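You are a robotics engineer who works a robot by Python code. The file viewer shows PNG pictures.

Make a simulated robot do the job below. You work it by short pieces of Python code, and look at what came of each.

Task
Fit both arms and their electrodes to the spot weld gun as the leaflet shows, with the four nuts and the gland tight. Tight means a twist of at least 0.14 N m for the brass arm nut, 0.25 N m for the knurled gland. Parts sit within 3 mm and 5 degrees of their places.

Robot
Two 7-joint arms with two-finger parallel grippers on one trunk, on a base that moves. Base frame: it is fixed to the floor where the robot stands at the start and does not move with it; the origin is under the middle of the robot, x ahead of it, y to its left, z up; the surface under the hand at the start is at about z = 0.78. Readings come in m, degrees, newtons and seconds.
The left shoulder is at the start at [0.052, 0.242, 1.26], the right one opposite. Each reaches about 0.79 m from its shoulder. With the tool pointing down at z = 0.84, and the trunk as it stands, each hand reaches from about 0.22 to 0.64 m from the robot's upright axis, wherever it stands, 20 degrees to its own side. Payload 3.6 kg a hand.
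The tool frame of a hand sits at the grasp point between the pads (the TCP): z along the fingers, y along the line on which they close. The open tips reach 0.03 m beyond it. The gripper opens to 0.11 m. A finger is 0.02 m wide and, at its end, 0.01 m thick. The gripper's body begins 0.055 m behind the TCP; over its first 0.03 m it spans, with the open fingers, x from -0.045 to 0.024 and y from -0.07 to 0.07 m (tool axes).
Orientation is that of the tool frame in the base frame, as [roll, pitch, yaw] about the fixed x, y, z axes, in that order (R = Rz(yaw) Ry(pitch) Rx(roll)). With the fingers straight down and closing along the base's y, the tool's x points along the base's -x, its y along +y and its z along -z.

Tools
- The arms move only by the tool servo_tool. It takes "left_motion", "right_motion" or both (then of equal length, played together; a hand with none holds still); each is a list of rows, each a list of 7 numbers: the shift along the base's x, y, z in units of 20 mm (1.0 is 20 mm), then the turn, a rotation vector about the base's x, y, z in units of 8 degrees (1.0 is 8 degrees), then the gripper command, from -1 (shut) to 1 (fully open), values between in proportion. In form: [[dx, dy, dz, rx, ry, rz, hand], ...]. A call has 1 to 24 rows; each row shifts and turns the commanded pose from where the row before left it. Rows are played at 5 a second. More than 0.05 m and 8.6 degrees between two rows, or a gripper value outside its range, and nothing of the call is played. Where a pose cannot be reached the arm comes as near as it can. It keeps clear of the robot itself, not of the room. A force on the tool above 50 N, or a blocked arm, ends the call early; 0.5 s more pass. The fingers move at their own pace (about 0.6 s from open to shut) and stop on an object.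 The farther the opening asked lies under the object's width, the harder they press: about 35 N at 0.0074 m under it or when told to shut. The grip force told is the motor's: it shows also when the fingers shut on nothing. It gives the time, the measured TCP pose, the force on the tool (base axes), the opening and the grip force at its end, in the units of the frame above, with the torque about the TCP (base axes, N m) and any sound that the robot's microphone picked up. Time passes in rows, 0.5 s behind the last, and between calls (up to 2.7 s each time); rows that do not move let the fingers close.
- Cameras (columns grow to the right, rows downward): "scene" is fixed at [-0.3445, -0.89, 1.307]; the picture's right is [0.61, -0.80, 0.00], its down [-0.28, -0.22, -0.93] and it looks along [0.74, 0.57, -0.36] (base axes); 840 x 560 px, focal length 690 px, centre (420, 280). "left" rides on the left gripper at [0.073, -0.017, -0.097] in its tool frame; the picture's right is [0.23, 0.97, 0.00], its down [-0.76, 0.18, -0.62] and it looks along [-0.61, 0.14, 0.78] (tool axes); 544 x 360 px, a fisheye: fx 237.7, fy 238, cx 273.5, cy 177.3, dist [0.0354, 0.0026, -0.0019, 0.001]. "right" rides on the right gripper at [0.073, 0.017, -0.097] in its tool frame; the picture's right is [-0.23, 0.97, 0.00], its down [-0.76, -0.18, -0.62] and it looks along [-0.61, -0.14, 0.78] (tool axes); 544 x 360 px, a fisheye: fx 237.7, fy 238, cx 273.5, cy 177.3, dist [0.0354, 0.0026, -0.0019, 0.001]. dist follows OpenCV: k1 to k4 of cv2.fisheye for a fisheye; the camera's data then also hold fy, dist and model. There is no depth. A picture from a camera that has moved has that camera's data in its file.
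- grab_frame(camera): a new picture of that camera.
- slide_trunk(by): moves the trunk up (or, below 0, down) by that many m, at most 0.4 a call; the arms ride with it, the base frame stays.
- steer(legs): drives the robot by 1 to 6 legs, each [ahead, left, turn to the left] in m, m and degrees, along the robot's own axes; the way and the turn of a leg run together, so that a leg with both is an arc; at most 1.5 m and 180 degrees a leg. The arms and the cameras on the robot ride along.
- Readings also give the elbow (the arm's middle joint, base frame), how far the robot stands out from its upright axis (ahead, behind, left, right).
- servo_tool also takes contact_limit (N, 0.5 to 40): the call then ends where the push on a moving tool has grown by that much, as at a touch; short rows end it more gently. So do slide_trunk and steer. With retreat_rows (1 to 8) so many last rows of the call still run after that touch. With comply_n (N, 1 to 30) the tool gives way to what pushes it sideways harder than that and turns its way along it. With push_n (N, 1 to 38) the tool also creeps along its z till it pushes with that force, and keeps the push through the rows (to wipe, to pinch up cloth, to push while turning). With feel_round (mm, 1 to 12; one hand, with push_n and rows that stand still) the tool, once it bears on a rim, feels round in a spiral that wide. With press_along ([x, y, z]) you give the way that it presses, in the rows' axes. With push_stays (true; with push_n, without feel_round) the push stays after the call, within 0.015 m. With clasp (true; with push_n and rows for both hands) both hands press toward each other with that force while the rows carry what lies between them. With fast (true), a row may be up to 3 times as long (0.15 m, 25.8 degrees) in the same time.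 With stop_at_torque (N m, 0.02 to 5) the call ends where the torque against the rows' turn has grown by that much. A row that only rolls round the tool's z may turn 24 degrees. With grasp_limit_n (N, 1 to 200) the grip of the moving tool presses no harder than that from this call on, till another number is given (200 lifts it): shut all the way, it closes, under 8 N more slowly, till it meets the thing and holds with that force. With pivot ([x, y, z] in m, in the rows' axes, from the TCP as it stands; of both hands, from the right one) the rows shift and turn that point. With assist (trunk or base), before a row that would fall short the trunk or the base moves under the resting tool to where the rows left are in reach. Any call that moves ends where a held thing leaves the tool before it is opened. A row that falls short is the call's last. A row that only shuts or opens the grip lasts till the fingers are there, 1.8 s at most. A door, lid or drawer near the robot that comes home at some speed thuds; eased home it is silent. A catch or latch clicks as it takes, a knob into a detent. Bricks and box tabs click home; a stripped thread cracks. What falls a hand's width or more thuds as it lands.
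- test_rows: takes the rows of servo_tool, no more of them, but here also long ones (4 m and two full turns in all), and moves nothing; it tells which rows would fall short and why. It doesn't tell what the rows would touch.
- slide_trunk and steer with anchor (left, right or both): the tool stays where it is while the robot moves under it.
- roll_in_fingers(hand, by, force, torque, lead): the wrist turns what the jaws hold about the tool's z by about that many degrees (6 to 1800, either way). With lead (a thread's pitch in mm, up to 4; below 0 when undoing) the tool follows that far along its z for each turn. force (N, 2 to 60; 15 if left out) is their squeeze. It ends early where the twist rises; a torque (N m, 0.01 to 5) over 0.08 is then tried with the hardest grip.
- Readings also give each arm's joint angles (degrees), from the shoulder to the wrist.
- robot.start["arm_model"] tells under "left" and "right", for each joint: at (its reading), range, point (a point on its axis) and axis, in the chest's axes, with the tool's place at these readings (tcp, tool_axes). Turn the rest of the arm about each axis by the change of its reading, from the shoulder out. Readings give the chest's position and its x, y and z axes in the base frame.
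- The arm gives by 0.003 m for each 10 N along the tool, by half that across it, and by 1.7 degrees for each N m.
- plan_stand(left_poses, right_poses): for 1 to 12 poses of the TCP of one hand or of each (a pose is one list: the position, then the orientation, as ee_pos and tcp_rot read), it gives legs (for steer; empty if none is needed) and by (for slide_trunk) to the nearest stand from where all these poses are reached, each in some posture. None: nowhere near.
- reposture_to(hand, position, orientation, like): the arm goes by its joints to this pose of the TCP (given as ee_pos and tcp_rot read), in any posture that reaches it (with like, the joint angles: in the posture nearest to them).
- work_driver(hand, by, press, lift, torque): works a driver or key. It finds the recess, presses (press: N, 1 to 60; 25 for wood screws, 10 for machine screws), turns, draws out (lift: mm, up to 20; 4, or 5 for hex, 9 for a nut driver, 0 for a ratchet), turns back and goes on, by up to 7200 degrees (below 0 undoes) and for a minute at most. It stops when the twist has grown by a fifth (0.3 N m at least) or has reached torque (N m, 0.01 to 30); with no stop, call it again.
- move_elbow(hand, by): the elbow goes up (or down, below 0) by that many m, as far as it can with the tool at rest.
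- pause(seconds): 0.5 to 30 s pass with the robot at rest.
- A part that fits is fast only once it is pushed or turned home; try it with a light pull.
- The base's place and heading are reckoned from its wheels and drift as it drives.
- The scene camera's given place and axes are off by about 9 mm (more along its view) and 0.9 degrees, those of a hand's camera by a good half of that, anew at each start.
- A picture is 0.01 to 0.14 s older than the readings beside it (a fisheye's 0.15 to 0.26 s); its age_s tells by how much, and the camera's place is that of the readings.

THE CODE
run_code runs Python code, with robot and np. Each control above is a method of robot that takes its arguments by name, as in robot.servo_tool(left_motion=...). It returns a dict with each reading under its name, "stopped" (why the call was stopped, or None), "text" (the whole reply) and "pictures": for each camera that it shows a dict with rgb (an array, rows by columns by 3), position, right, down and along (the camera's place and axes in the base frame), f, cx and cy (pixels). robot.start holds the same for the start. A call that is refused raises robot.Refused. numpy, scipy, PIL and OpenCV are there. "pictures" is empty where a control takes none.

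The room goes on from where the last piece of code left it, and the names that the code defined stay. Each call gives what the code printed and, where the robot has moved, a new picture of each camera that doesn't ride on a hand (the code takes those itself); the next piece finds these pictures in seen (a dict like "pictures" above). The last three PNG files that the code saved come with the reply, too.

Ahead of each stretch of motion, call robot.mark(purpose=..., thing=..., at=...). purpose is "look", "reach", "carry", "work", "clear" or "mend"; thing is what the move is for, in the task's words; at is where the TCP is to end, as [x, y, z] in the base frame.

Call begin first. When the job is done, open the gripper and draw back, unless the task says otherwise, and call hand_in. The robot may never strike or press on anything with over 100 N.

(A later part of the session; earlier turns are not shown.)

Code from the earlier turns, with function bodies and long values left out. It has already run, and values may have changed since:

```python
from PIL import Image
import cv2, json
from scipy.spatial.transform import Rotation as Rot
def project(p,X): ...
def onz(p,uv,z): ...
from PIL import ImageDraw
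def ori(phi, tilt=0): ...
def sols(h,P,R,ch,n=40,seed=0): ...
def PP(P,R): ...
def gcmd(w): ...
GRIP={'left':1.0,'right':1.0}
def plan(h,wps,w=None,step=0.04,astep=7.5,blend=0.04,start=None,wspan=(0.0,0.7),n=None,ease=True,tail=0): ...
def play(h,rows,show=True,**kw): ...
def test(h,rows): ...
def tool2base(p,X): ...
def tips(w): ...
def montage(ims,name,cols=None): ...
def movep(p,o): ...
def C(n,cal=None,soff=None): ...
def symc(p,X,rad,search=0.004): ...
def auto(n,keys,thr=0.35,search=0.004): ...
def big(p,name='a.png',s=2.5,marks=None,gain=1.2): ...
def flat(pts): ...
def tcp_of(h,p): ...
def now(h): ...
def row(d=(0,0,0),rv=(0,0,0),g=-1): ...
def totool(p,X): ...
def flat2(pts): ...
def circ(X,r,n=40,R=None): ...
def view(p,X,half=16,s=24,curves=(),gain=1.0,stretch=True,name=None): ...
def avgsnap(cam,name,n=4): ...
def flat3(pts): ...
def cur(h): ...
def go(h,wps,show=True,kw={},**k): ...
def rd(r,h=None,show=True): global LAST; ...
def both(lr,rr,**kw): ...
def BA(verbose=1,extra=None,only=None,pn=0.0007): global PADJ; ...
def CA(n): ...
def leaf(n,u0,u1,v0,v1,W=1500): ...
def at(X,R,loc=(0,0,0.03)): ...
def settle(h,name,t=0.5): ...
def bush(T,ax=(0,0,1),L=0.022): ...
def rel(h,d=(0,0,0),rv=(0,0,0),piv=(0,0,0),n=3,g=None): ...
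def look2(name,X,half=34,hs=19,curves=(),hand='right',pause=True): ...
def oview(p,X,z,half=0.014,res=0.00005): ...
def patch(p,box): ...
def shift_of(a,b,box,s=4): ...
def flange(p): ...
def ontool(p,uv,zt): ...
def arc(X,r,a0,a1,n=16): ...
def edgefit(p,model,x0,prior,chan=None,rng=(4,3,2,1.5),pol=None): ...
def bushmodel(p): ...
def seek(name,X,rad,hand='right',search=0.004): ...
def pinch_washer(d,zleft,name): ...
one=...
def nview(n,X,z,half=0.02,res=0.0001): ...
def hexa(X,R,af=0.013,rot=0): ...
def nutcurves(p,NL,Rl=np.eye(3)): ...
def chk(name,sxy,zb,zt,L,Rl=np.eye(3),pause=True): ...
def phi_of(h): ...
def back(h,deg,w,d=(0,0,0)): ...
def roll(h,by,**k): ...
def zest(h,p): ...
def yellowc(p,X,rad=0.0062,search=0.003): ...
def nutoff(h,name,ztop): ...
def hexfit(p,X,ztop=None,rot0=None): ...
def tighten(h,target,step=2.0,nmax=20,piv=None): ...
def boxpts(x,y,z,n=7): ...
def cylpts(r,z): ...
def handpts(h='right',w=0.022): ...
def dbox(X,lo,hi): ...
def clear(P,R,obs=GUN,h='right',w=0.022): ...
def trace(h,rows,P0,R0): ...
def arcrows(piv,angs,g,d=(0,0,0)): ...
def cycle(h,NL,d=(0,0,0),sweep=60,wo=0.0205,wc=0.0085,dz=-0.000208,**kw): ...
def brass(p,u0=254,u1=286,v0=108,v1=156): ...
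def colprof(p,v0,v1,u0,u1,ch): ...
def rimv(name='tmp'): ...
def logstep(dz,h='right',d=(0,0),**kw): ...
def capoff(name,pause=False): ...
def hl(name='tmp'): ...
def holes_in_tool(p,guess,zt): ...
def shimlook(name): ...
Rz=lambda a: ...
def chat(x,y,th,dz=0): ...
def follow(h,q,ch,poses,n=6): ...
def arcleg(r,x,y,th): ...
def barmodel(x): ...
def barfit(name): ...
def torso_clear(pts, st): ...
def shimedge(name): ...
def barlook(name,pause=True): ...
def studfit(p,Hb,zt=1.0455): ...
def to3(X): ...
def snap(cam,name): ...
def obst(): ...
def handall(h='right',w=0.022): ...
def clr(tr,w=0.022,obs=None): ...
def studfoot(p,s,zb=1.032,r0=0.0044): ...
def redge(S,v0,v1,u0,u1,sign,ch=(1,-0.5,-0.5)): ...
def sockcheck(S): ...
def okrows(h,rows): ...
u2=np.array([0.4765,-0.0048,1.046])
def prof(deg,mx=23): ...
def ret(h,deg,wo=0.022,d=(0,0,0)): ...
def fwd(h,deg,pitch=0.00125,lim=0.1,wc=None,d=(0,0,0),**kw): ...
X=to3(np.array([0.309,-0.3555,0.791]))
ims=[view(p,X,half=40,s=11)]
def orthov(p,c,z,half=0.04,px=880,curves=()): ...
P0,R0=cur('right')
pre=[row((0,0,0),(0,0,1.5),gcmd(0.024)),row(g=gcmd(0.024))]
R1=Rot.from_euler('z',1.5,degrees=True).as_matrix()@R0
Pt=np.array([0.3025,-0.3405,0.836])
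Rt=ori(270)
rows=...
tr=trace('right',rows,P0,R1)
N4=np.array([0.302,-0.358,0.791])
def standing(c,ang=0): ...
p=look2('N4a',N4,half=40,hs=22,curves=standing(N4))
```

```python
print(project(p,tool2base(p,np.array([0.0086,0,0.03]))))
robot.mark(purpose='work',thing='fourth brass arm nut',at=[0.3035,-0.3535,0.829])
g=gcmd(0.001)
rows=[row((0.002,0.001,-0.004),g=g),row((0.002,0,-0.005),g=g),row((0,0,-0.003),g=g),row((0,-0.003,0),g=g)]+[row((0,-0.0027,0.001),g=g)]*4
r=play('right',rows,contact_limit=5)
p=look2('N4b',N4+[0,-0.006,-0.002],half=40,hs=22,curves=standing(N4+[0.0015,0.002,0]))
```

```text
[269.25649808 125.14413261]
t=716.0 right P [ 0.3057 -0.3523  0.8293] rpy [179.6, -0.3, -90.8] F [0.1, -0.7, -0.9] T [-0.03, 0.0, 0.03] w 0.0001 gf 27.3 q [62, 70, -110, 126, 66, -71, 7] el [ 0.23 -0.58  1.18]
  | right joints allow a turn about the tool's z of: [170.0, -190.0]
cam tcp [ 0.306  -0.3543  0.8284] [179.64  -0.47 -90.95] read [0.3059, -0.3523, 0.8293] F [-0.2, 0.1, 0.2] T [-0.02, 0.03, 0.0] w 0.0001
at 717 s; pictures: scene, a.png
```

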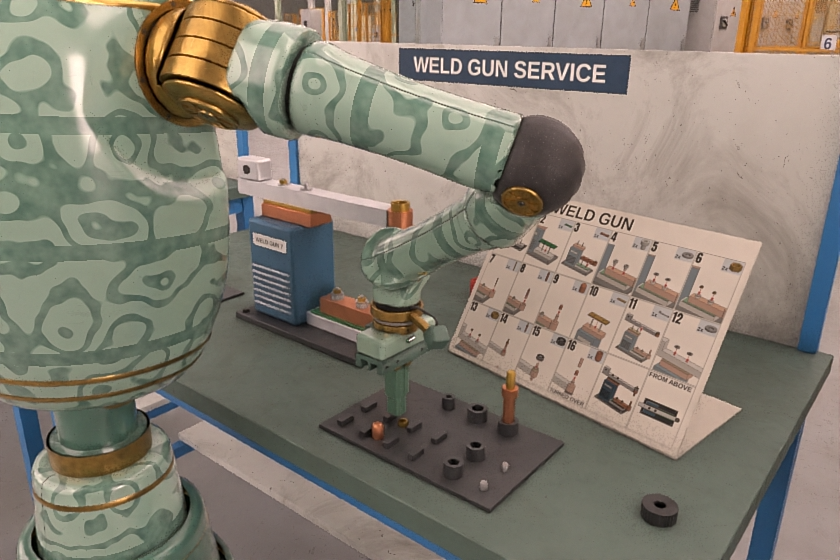

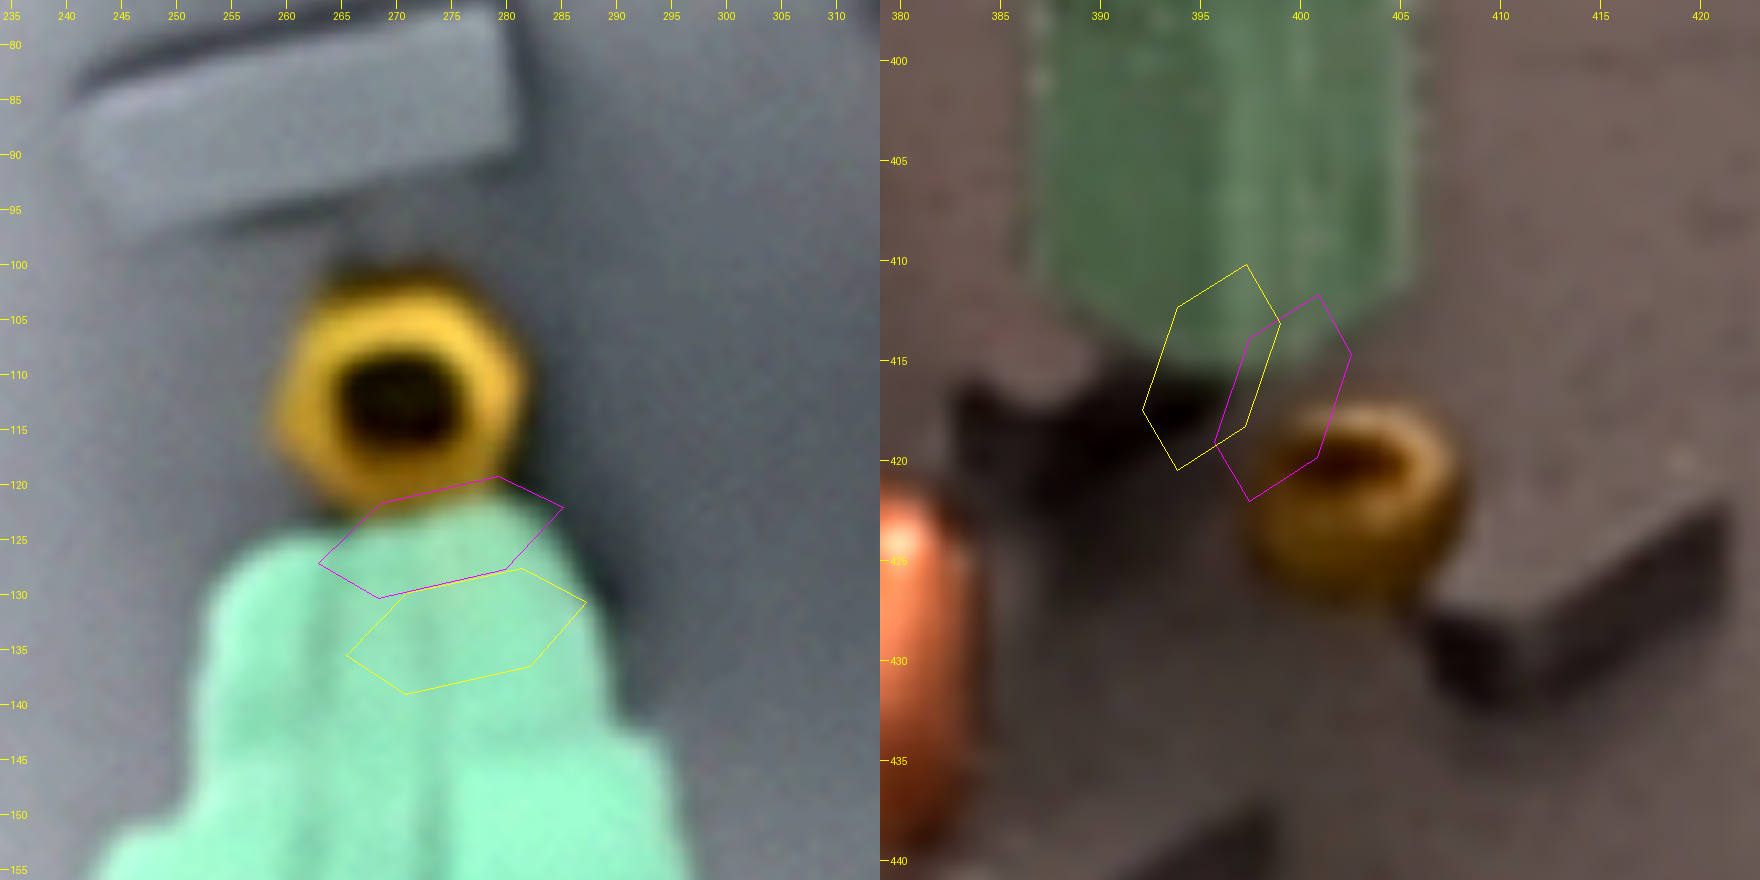

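```python
p=C('N4b')
zt=0.7905
X=onz(p,np.array([270.3,112.6]),zt) if True else None
print(X)
X=np.array(X).ravel()
for uv in [(258.6,114.5),(282,110.5),(264.5,103),(274.5,101.5)]:
    Y=np.array(onz(p,np.array(uv),zt)).ravel(); d=Y-X; print(uv,np.degrees(np.arctan2(d[1],d[0])).round(1)%60,np.linalg.norm(d).round(4))
print(hexfit(p,X))
montage([orthov(p,X,zt,half=0.03,curves=[circ(X,0.0075),circ(X,0.004)]),view(C('S8'),X,half=20,s=22,curves=[circ(X,0.0075),circ(X,0.004)])],'a.png')
```

```text
[ 0.30381405 -0.36793331  0.7905    ]
(258.6, 114.5) 55.6 0.0076
(282, 110.5) 57.099999999999994 0.0076
(264.5, 103) 44.599999999999994 0.0075
(274.5, 101.5) 56.7 0.008
(array([ 0.30385882, -0.36754357,  0.7905    ]), np.float64(52.90875084727642), np.float64(0.05278651612414828), np.float64(0.1861046403646469))
at 717 s; pictures: a.png
```

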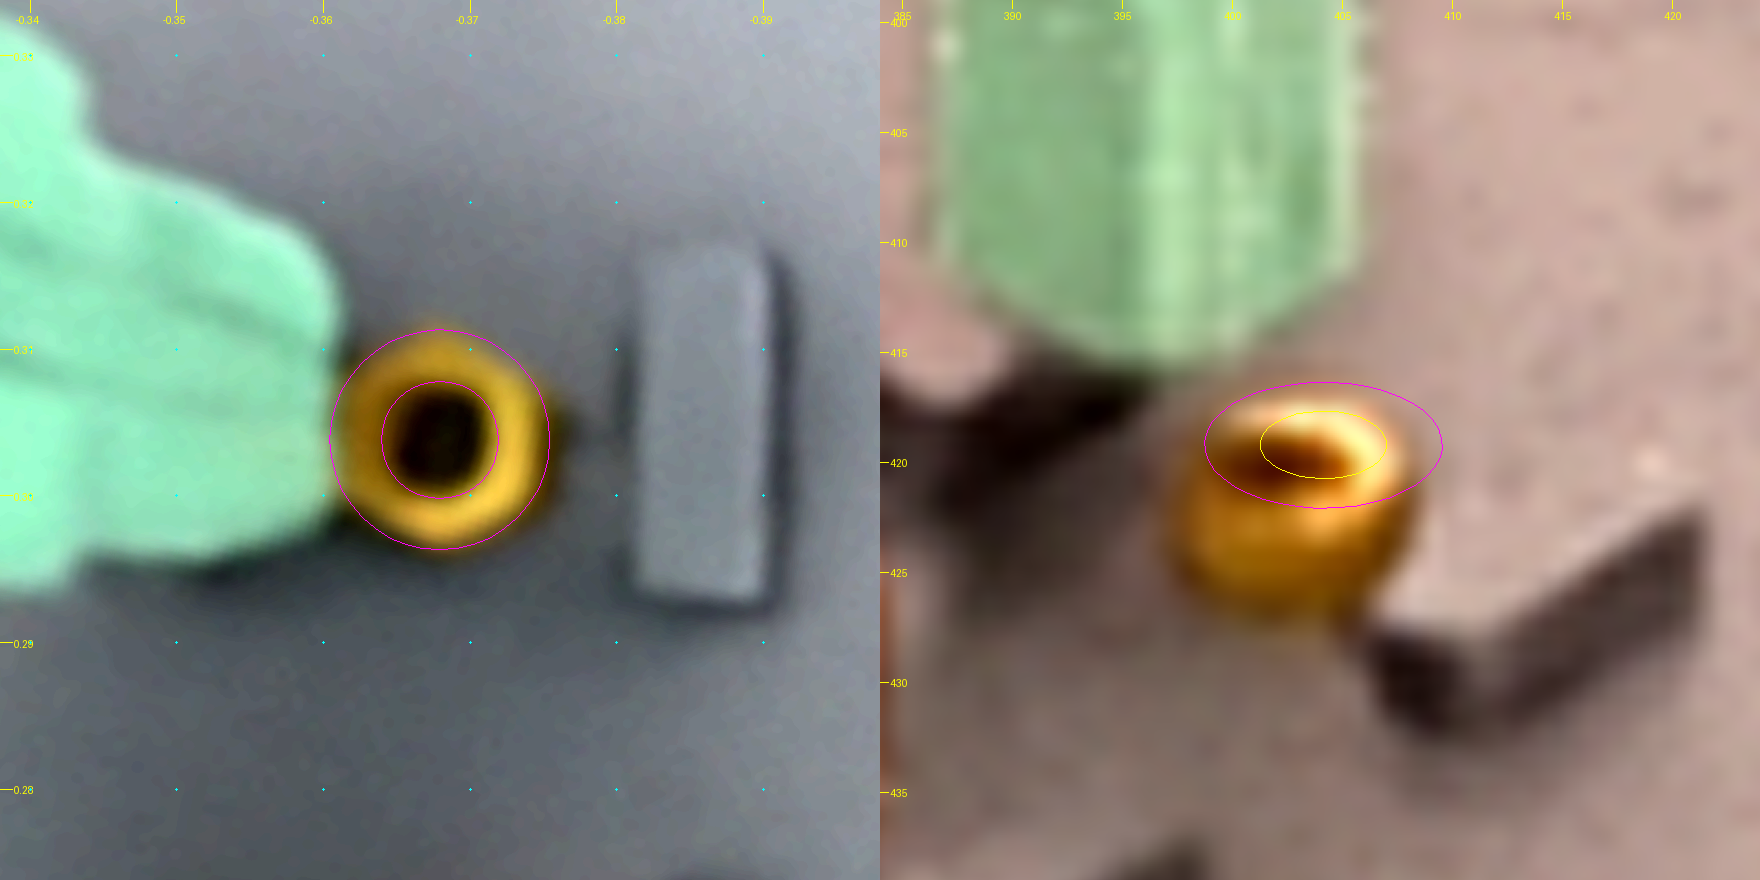

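```python
N4=np.array([0.3038,-0.3678,0.7905])
Pc,Rc=p['tcp']; Rn=ori(284)
tgt=N4-Rn@np.array([-0.0004,0,0]); tgt[2]=Pc[2]-0.003
robot.mark(purpose='reach',thing='fourth brass arm nut',at=[float(tgt[0]),float(tgt[1]),0.8175])
rows=plan('right',[(tgt,Rn)],start=(Pc,Rc),w=0.021,wspan=(0,0.6),n=4)
r=play('right',rows,grasp_limit_n=25)
p=look2('N4c',N4,half=40,hs=22,curves=[circ(N4,0.0075),circ(N4,0.004)])
Y=hexfit(p,N4); print(Y, totool(p,Y[0]))
```

```text
t=717.7 right P [ 0.3041 -0.3683  0.8269] rpy [180.0, 0.6, -75.7] F [-0.4, 0.3, 0.0] T [-0.04, 0.01, 0.0] w 0.021 gf 0.1 q [62, 72, -111, 126, 64, -67, -12] el [ 0.22 -0.59  1.19]
  | right joints allow a turn about the tool's z of: [180.0, -170.0]
cam tcp [ 0.304  -0.3685  0.8252] [-179.93    0.51  -75.87] read [0.3042, -0.3682, 0.827] F [0.2, -0.1, 0.2] T [0.01, -0.01, 0.02] w 0.021
(array([ 0.30400104, -0.36658846,  0.7905    ]), np.float64(58.462969525883494), np.float64(0.03831808596102004), np.float64(0.10586409270763397)) [-0.00155789 -0.00045687  0.03469822]
at 718 s; pictures: scene, a.png
```

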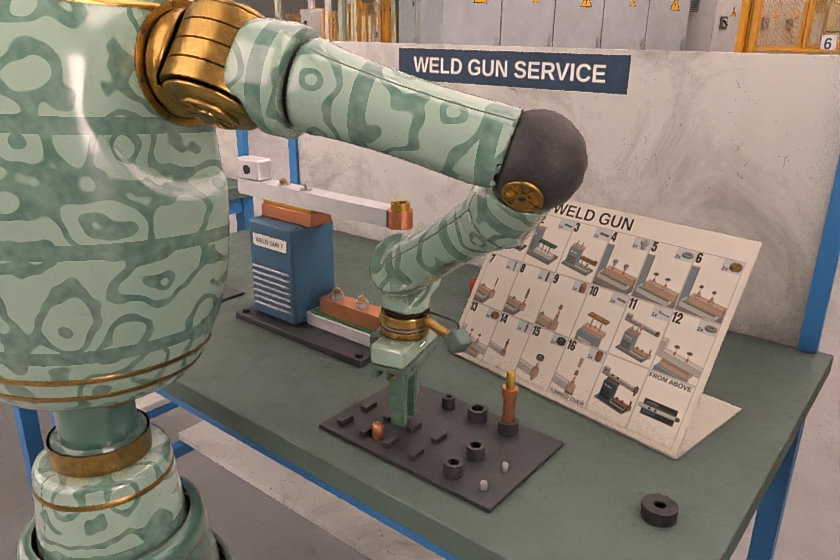

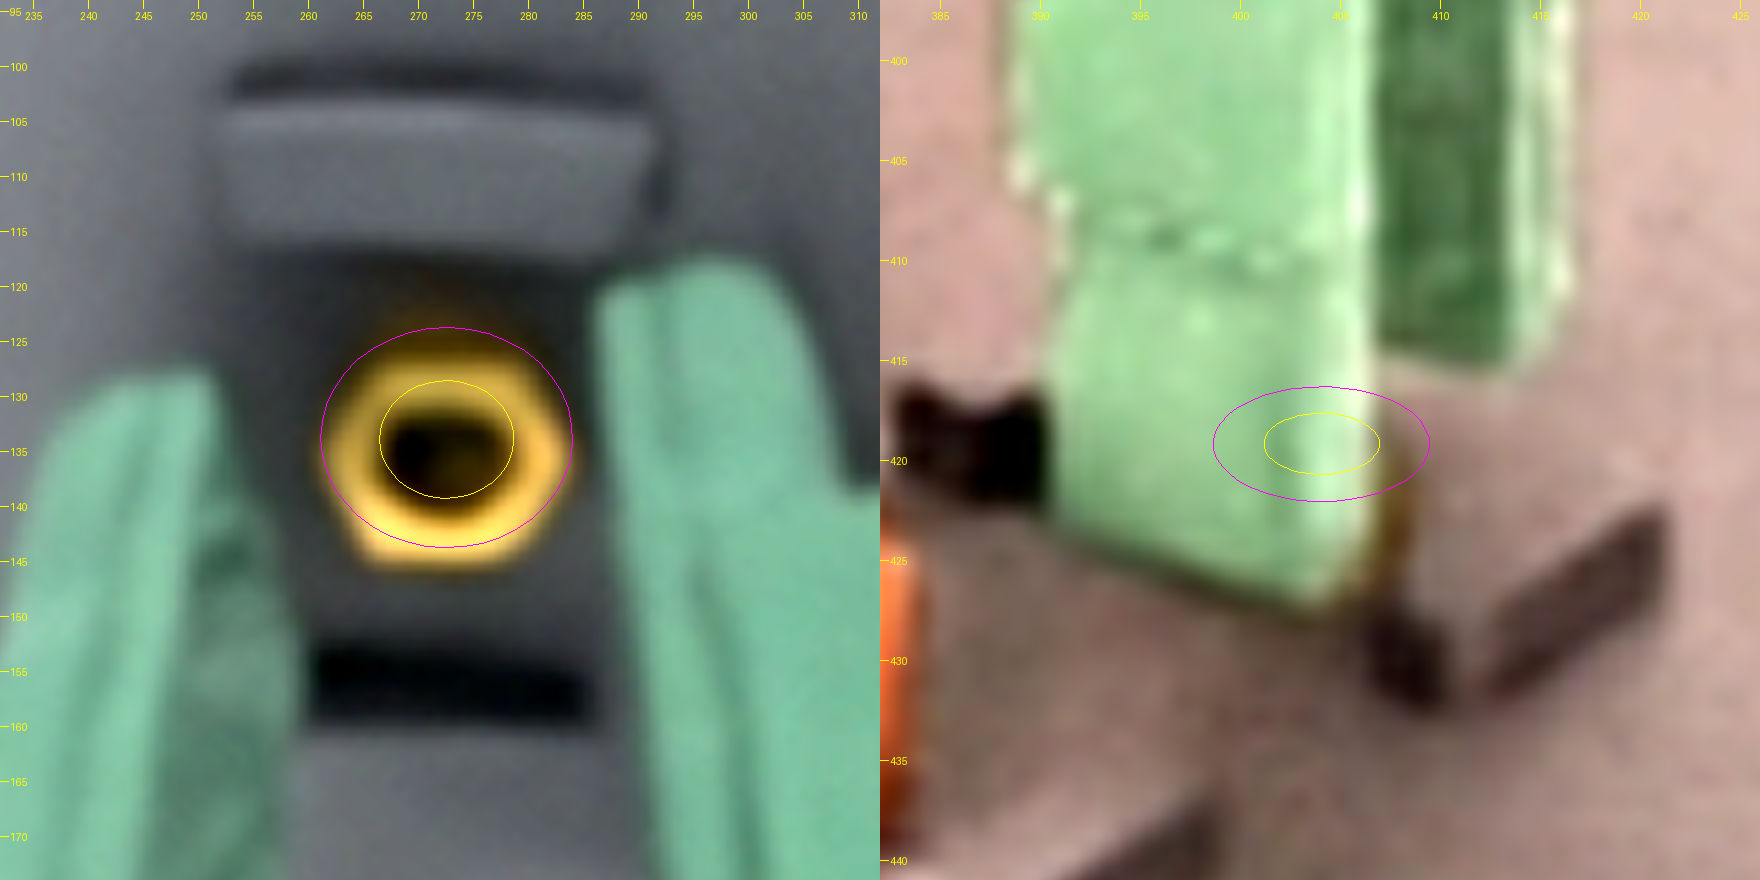

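```python
g=gcmd(0.021)
rows=[row((0,0.0014,-0.002),g=g),row((0,0,-0.003),g=g),row((0,0,-0.0025),g=g),row((0,0,-0.0017),g=g)]
r=play('right',rows,contact_limit=4)
if not r['stopped']:
    r=play('right',[row(g=-1)]*2,grasp_limit_n=25)
p=look2('N4d',N4,half=40,hs=22,curves=[circ(N4,0.0075),circ(N4,0.004)])
Y=hexfit(p,N4); print(Y, totool(p,Y[0]))
```

```text
t=719.5 right P [ 0.304  -0.365   0.8156] rpy [180.0, 0.6, -75.8] F [-0.6, -0.7, 1.5] T [-0.04, 0.04, 0.01] w 0.021 gf 0.3 q [61, 71, -111, 124, 63, -66, -11] el [ 0.23 -0.58  1.18]
  | right joints allow a turn about the tool's z of: [180.0, -170.0]
t=720.7 right P [ 0.3052 -0.3648  0.8154] rpy [180.0, 0.5, -75.8] F [0.0, 0.4, 0.8] T [-0.03, -0.02, 0.0] w 0.0124 gf 20.5 q [61, 70, -111, 124, 63, -66, -11] el [ 0.23 -0.58  1.18]
  | right joints allow a turn about the tool's z of: [180.0, -170.0]
cam tcp [ 0.3043 -0.3643  0.8146] [-179.99    0.51  -75.84] read [0.3052, -0.3648, 0.8154] F [0.0, -0.9, 1.2] T [-0.02, -0.01, -0.01] w 0.0124
(array([ 0.30513476, -0.36504603,  0.7905    ]), np.float64(43.718521636717995), np.float64(0.02695556422073021), np.float64(0.11548993736505508)) [ 0.00117071 -0.00057468  0.02404617]
at 721 s; pictures: scene, a.png
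```

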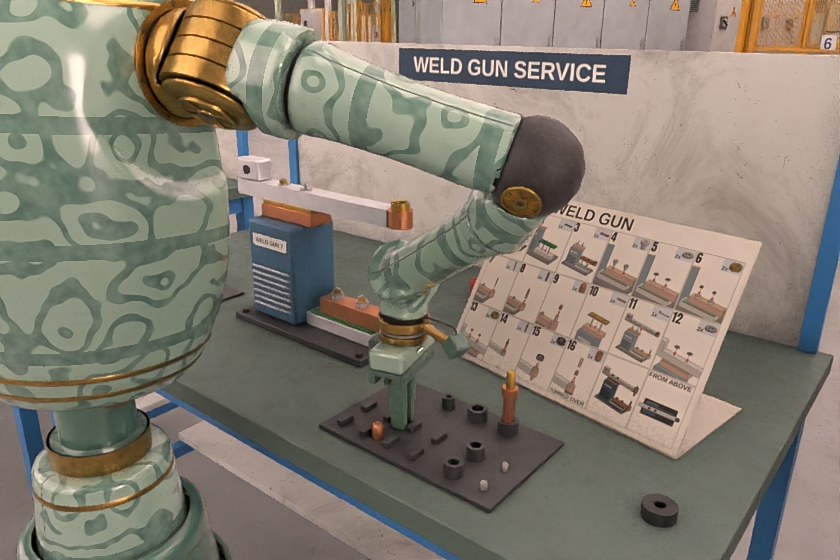

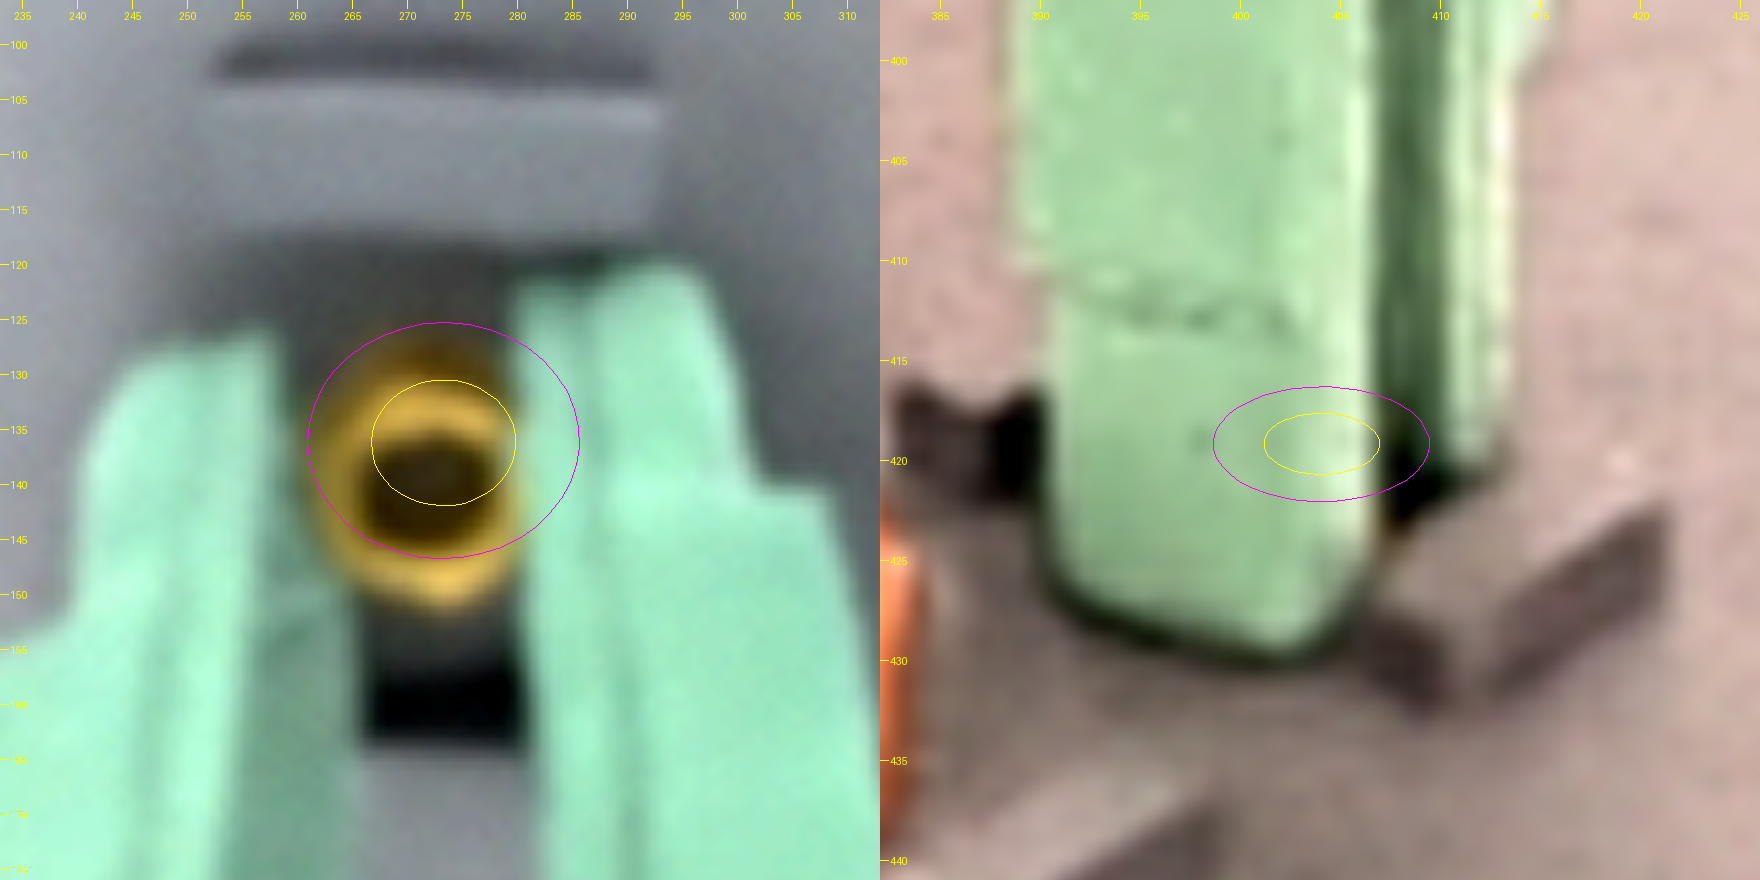

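```python
p=C('N4d')
NL=np.array(ontool(p,np.array([272.0,140.4]),0.0237)).ravel(); print(NL)
NBt=NL+[0,0,0.0065]; Rl=np.eye(3)
P0,R0=cur('right'); Rn=ori(368)
Ph=at(np.r_[u2[:2],1.054],Rn,NBt)+[0.0005,0,0.0006]
rows=plan('right',[(P0+[0,0,0.05],R0),(np.array([0.35,-0.27,0.96]),ori(310)),(np.array([0.39,-0.09,1.105]),ori(352)),(Ph+[0,0,0.025],Rn),(Ph,Rn)],start=(P0,R0),blend=0.05)
print(len(rows),okrows('right',rows)); print(clr(trace('right',rows,P0,R0),w=0.013)); print(Ph)
```

```text
[0.00109576 0.0000064  0.0237    ]
TEST 17 every row is in reach
17 True
[0.131, 0.131, 0.135, 0.115, 0.093, 0.071, 0.047, 0.038, 0.039, 0.048, 0.063, 0.059, 0.058, 0.053, 0.045, 0.045, 0.035, 0.022]
[ 0.47591401 -0.00494616  1.0848    ]
at 721 s; pictures: scene
```

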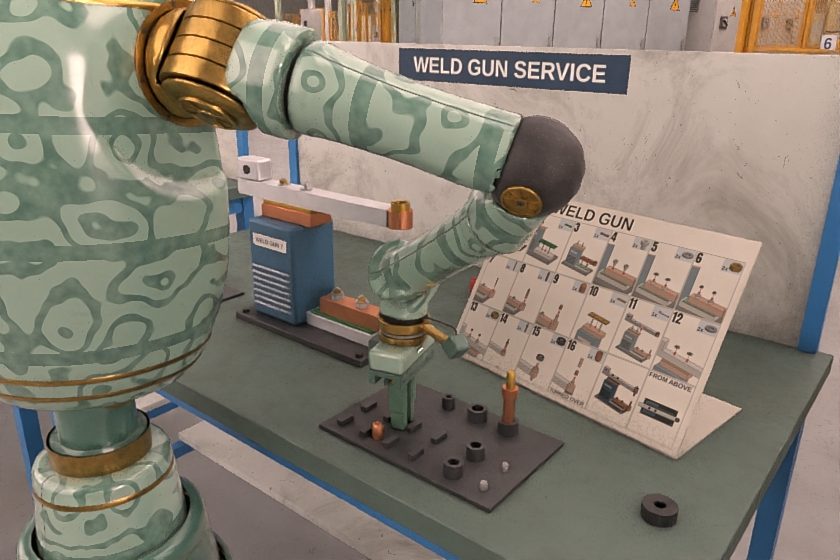

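```python
robot.mark(purpose='carry',thing='fourth brass arm nut',at=[float(x) for x in Ph])
r=play('right',rows)
p=settle('right','N4e')
x,e=edgefit(p,one(p,u2[:2],1.035),[0,0,0,0.0102],[0.003,0.003,0.0001,0.0005]); print(x,e); s=u2[:2]+x[:2]
W=tool2base(p,NBt); print('nut',W,'d',s-W[:2])
look2('N4e',np.r_[u2[:2],1.046],half=28,hs=16,curves=one(p,u2[:2],1.035)(x)+[circ(np.r_[s,1.046],0.003)]+nutcurves(p,NL,Rl),pause=False)
```

```text
t=725.1 right P [ 0.4753 -0.0052  1.0863] rpy [179.8, -0.1, 8.3] F [0.0, 0.9, 0.4] T [0.03, -0.03, -0.03] w 0.0124 gf 20.3 q [95, 7, -87, 85, 126, -113, -67] el [ 0.41 -0.29  1.27]
  | right joints allow a turn about the tool's z of: [280.0, -130.0]
[-0.00139519  0.00109271  0.00000179  0.01077795] 0.4
nut [ 0.47434828 -0.00629257  1.05442178] d [0.00075653 0.00258527]
cam tcp [ 0.4732 -0.0064  1.0846] [179.86  -0.19   8.01] read [0.4751, -0.0057, 1.0859] F [0.4, 0.0, -0.2] T [0.0, -0.03, -0.02] w 0.0124
at 726 s; pictures: scene, a.png
```

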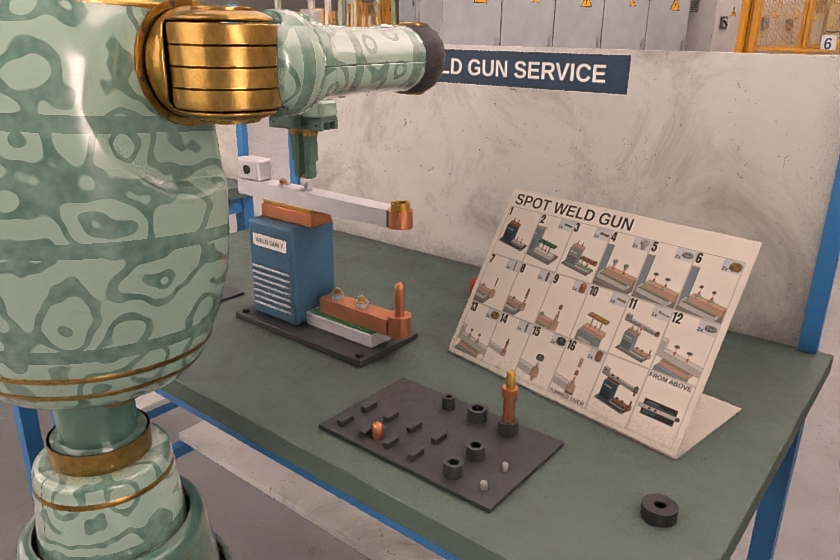

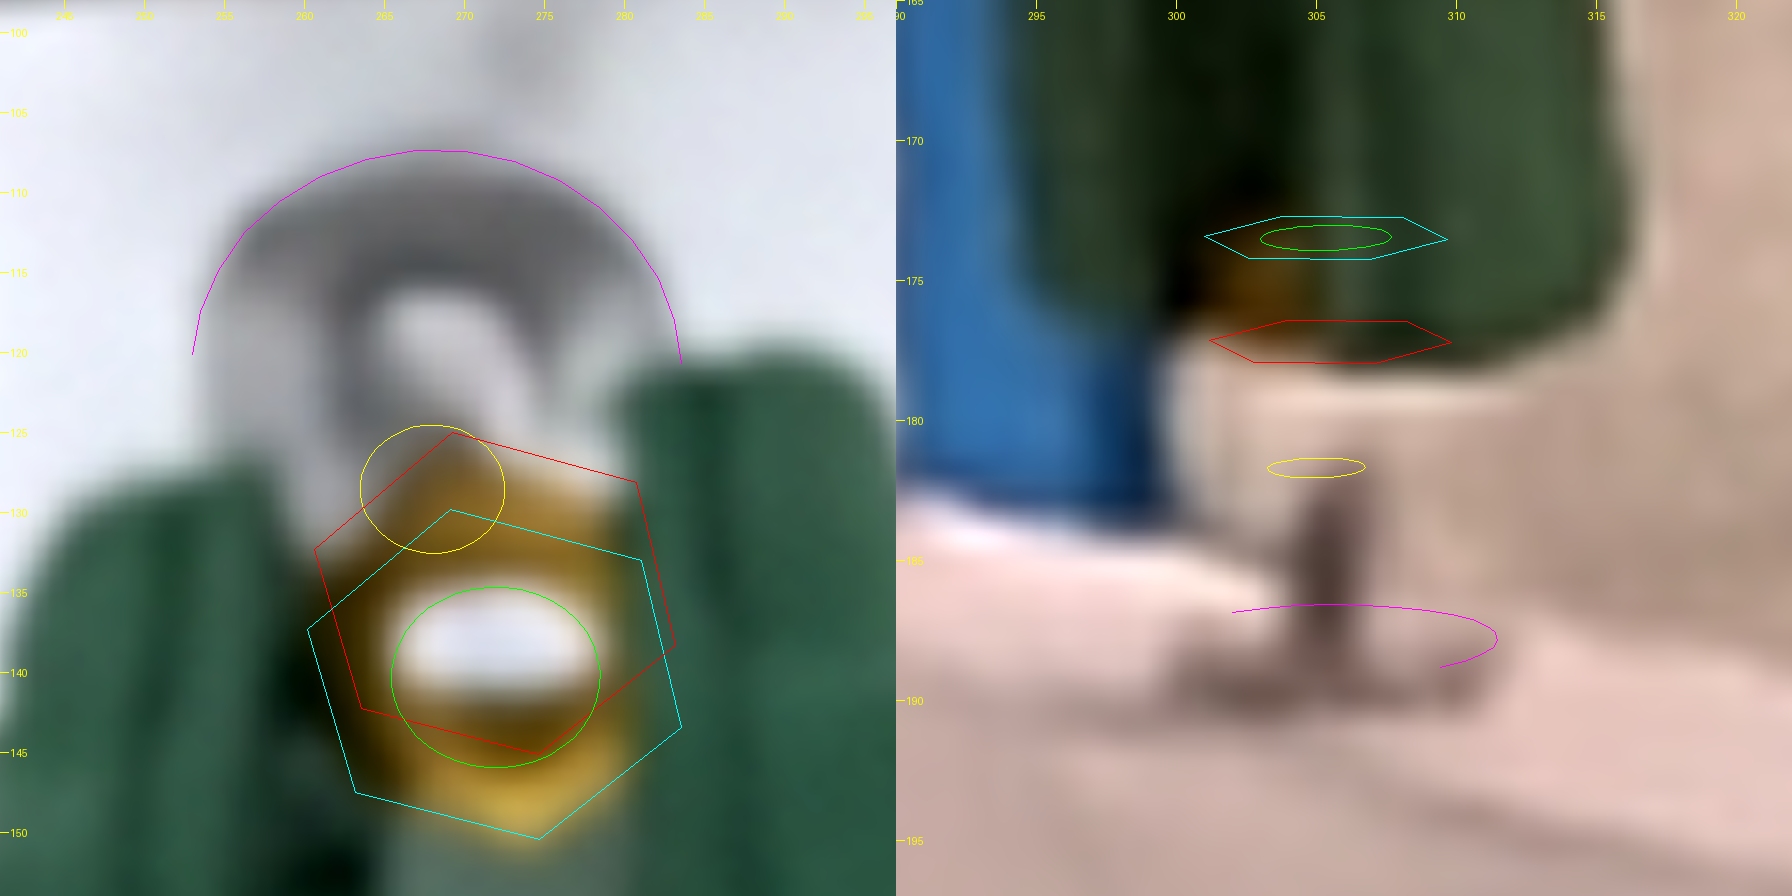

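```python
r=play('right',[row((0.0007,0.0017,-0.0015),g=-1),row((0.0003,0.0007,-0.0025),g=-1)],show=False)
p=settle('right','N4f')
x,e=edgefit(p,one(p,u2[:2],1.035),[0,0,0,0.0104],[0.003,0.003,0.0001,0.0003]); print(x,e); s=u2[:2]+x[:2]
W=tool2base(p,NBt); print('nut',W,'d',s-W[:2])
look2('N4f',np.r_[u2[:2],1.046],half=28,hs=16,curves=one(p,u2[:2],1.035)(x)+[circ(np.r_[s,1.046],0.003)]+nutcurves(p,NL,Rl),pause=False)
```

```text
[-0.00146087  0.00038179  0.00000129  0.01047467] 0.22
nut [ 0.4757009  -0.00424656  1.05026879] d [-0.00066177 -0.00017166]
cam tcp [ 0.4744 -0.0043  1.0805] [179.77  -0.29   8.  ] read [0.475, -0.0018, 1.081] F [0.4, 0.6, 0.4] T [-0.02, 0.02, -0.03] w 0.0124
at 727 s; pictures: scene, a.png
```

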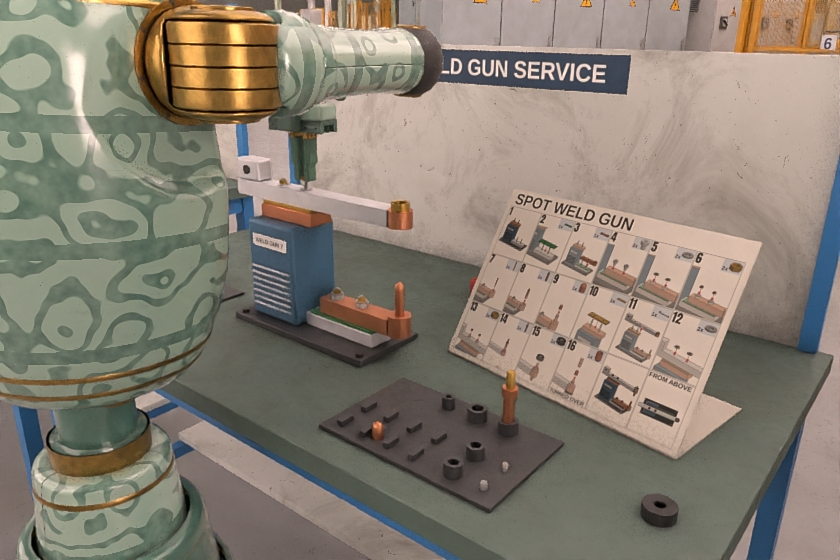

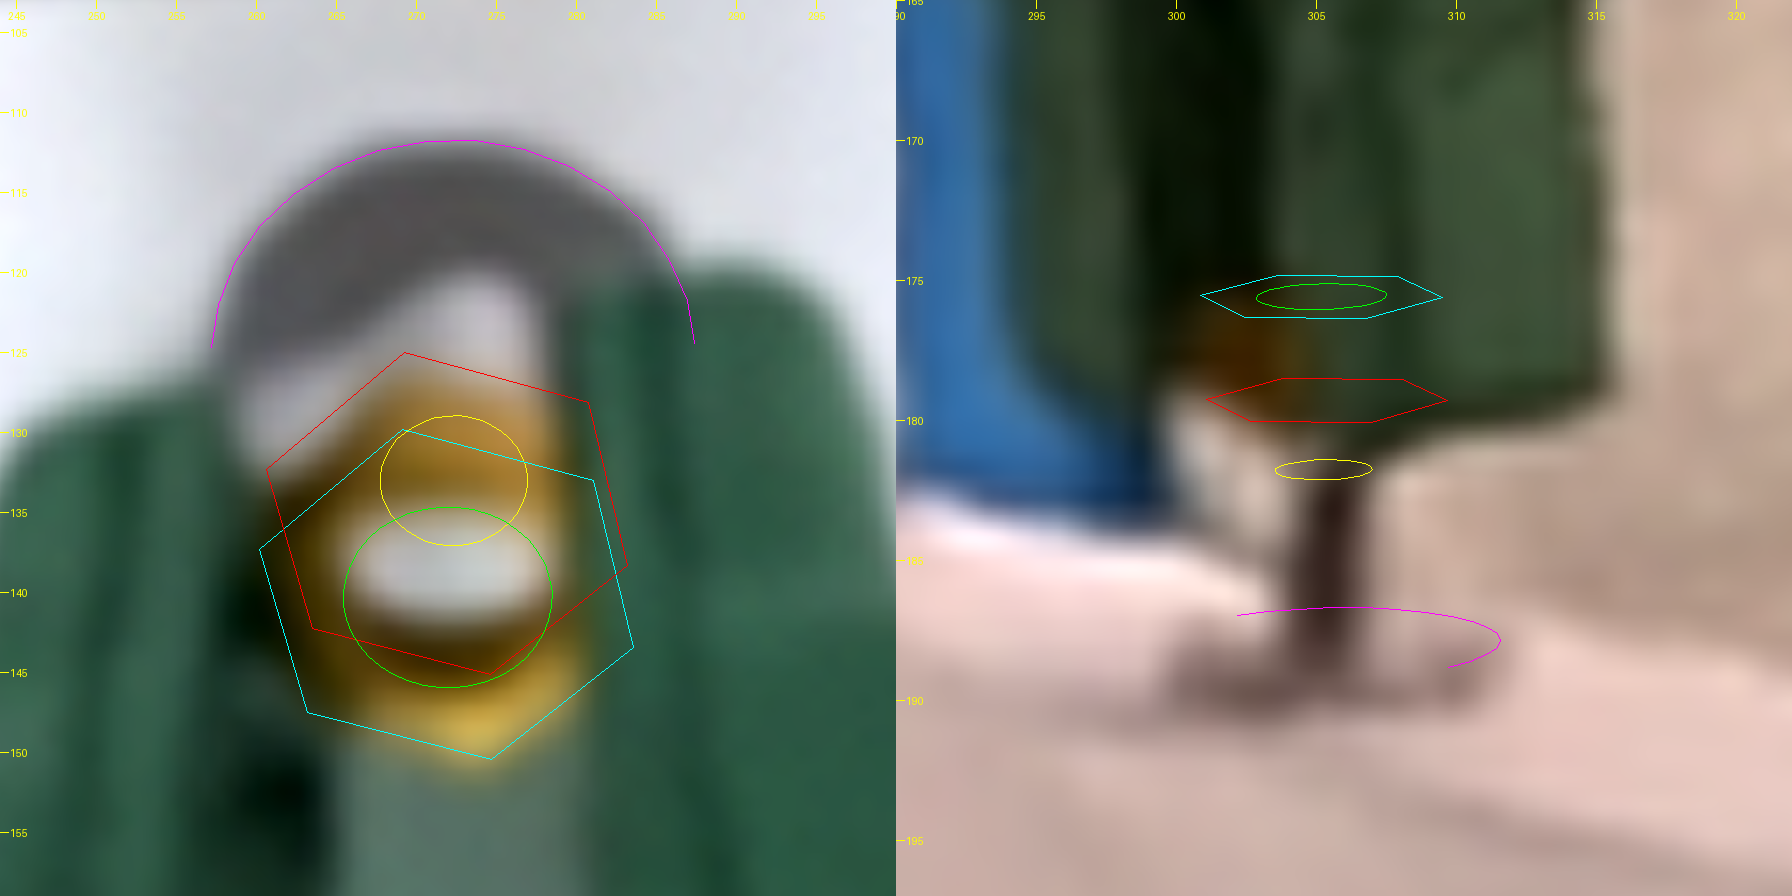

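```python
robot.mark(purpose='work',thing='fourth brass arm nut',at=[0.475,-0.003,1.071])
r=play('right',[row((0,0,-0.0015),g=-1)]*7,contact_limit=4)
p=look2('N4g',np.r_[u2[:2],1.046],half=28,hs=16,curves=[circ(np.r_[s,1.046],0.003),circ(np.r_[s,1.035],0.0104)])
print(tool2base(p,NBt))
```

```text
t=729.3 right P [ 0.4771 -0.0025  1.072 ] rpy [179.8, 0.0, 8.2] F [-1.3, -0.6, 1.6] T [-0.03, 0.09, 0.01] w 0.0124 gf 20.8 q [93, 6, -88, 84, 124, -112, -68] el [ 0.41 -0.28  1.26]
  | right joints allow a turn about the tool's z of: [280.0, -130.0]
  | stopped in row 7 (right hand): the force on the tool changed by as much as was asked; the commanded pose now lies on the row's line, as far along as the tool got
cam tcp [ 0.4771 -0.0052  1.0713] [179.88  -0.21   8.05] read [0.4771, -0.0025, 1.072] F [-2.8, 0.9, 0.8] T [-0.01, 0.08, 0.03] w 0.0124
[ 0.47828976 -0.00508999  1.04109808]
at 730 s; pictures: scene, a.png
```

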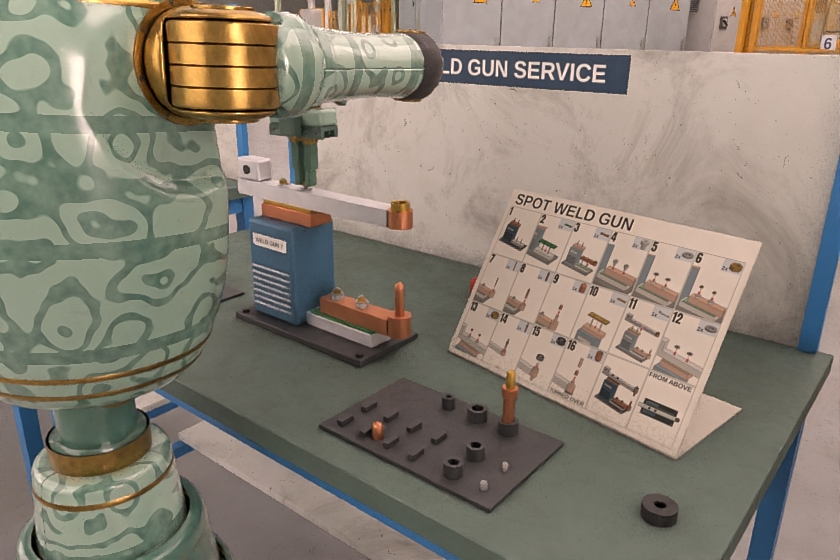

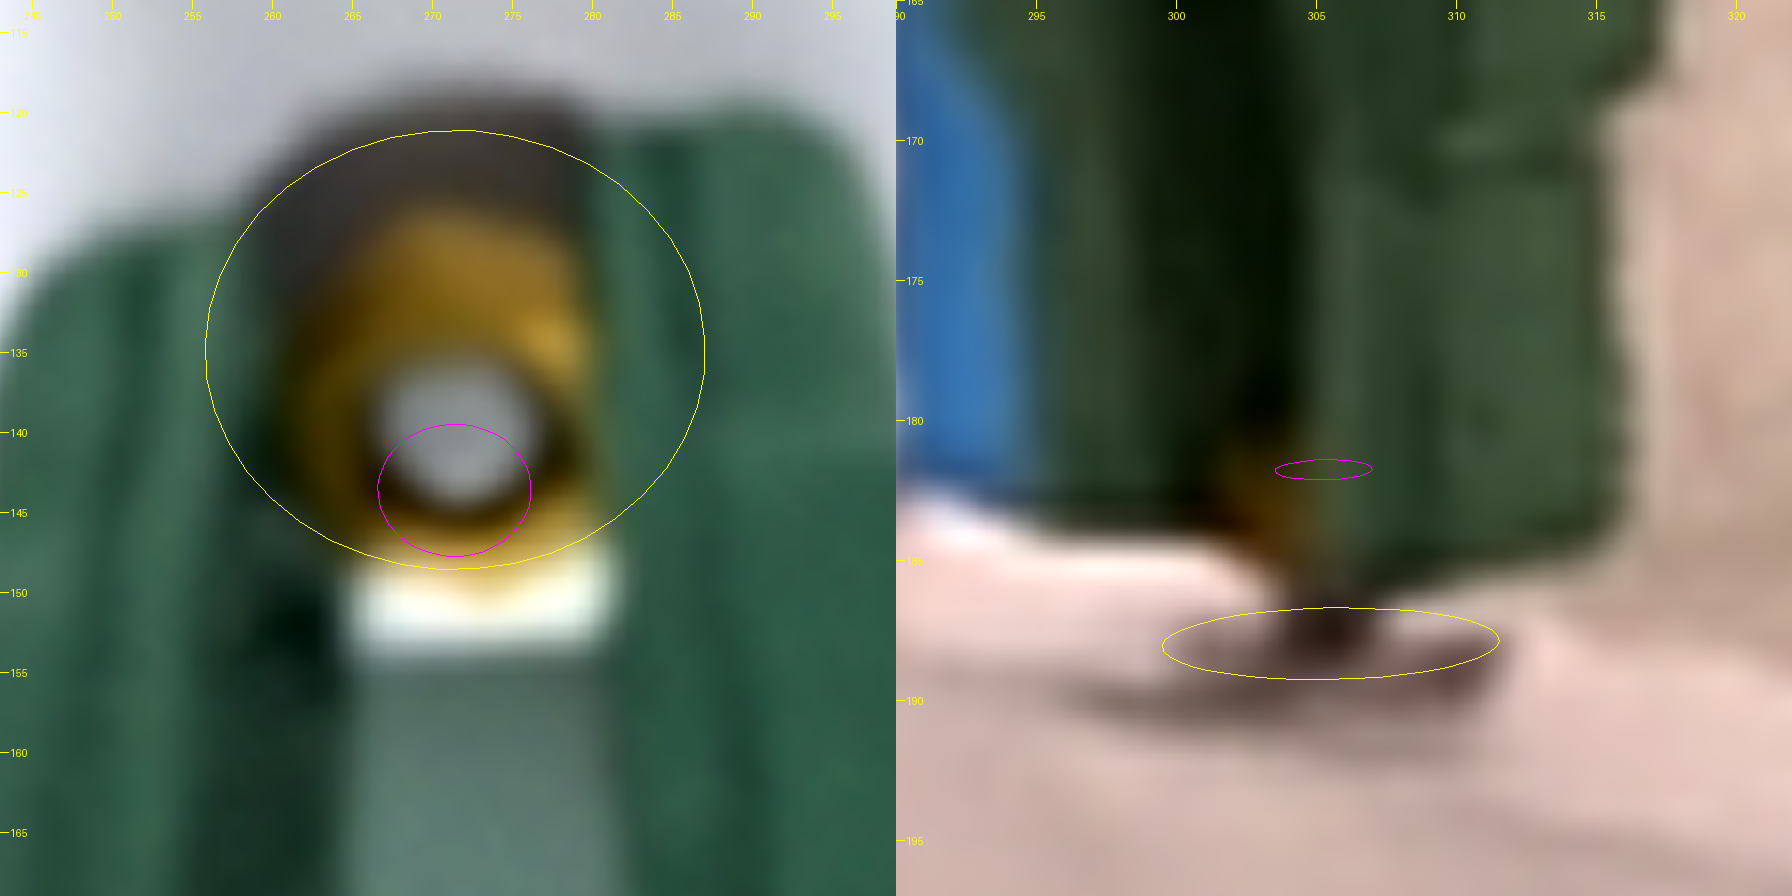

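```python
R=now('right')[1]; piv=[float(x) for x in R@np.array([0.0019,0,0.024])]
angs=[0,-8,-16]+[-21.5]*9+[-15,-7.5]
rows=[row((0,0,0),(0,0,a),-1) for a in angs]
if okrows('right',rows):
    r=play('right',rows,push_n=4,pivot=piv,stop_at_torque=0.12)
p=look2('N4h',np.r_[u2[:2],1.044],half=28,hs=16,curves=[circ(np.r_[s,1.046],0.003),circ(np.r_[s,1.035],0.0104)],pause=False)
print(tool2base(p,NBt))
```

```text
TEST 14 every row is in reach
t=733.0 right P [ 0.4774 -0.0025  1.0702] rpy [-179.7, -0.3, 128.1] F [-7.0, 1.9, 2.5] T [0.05, 0.21, 0.04] w 0.0124 gf 20.0 q [124, -5, -130, 84, 150, -68, 140] el [ 0.37 -0.24  1.4 ]
  | right joints allow a turn about the tool's z of: [40.0, -360.0]
cam tcp [ 0.4767 -0.0061  1.0694] [-179.61   -0.43  127.92] read [0.4774, -0.0025, 1.0702] F [-7.0, 1.9, 2.5] T [0.05, 0.21, 0.04] w 0.0124
[ 0.47576905 -0.0051537   1.03917883]
at 733 s; pictures: scene, a.png
```

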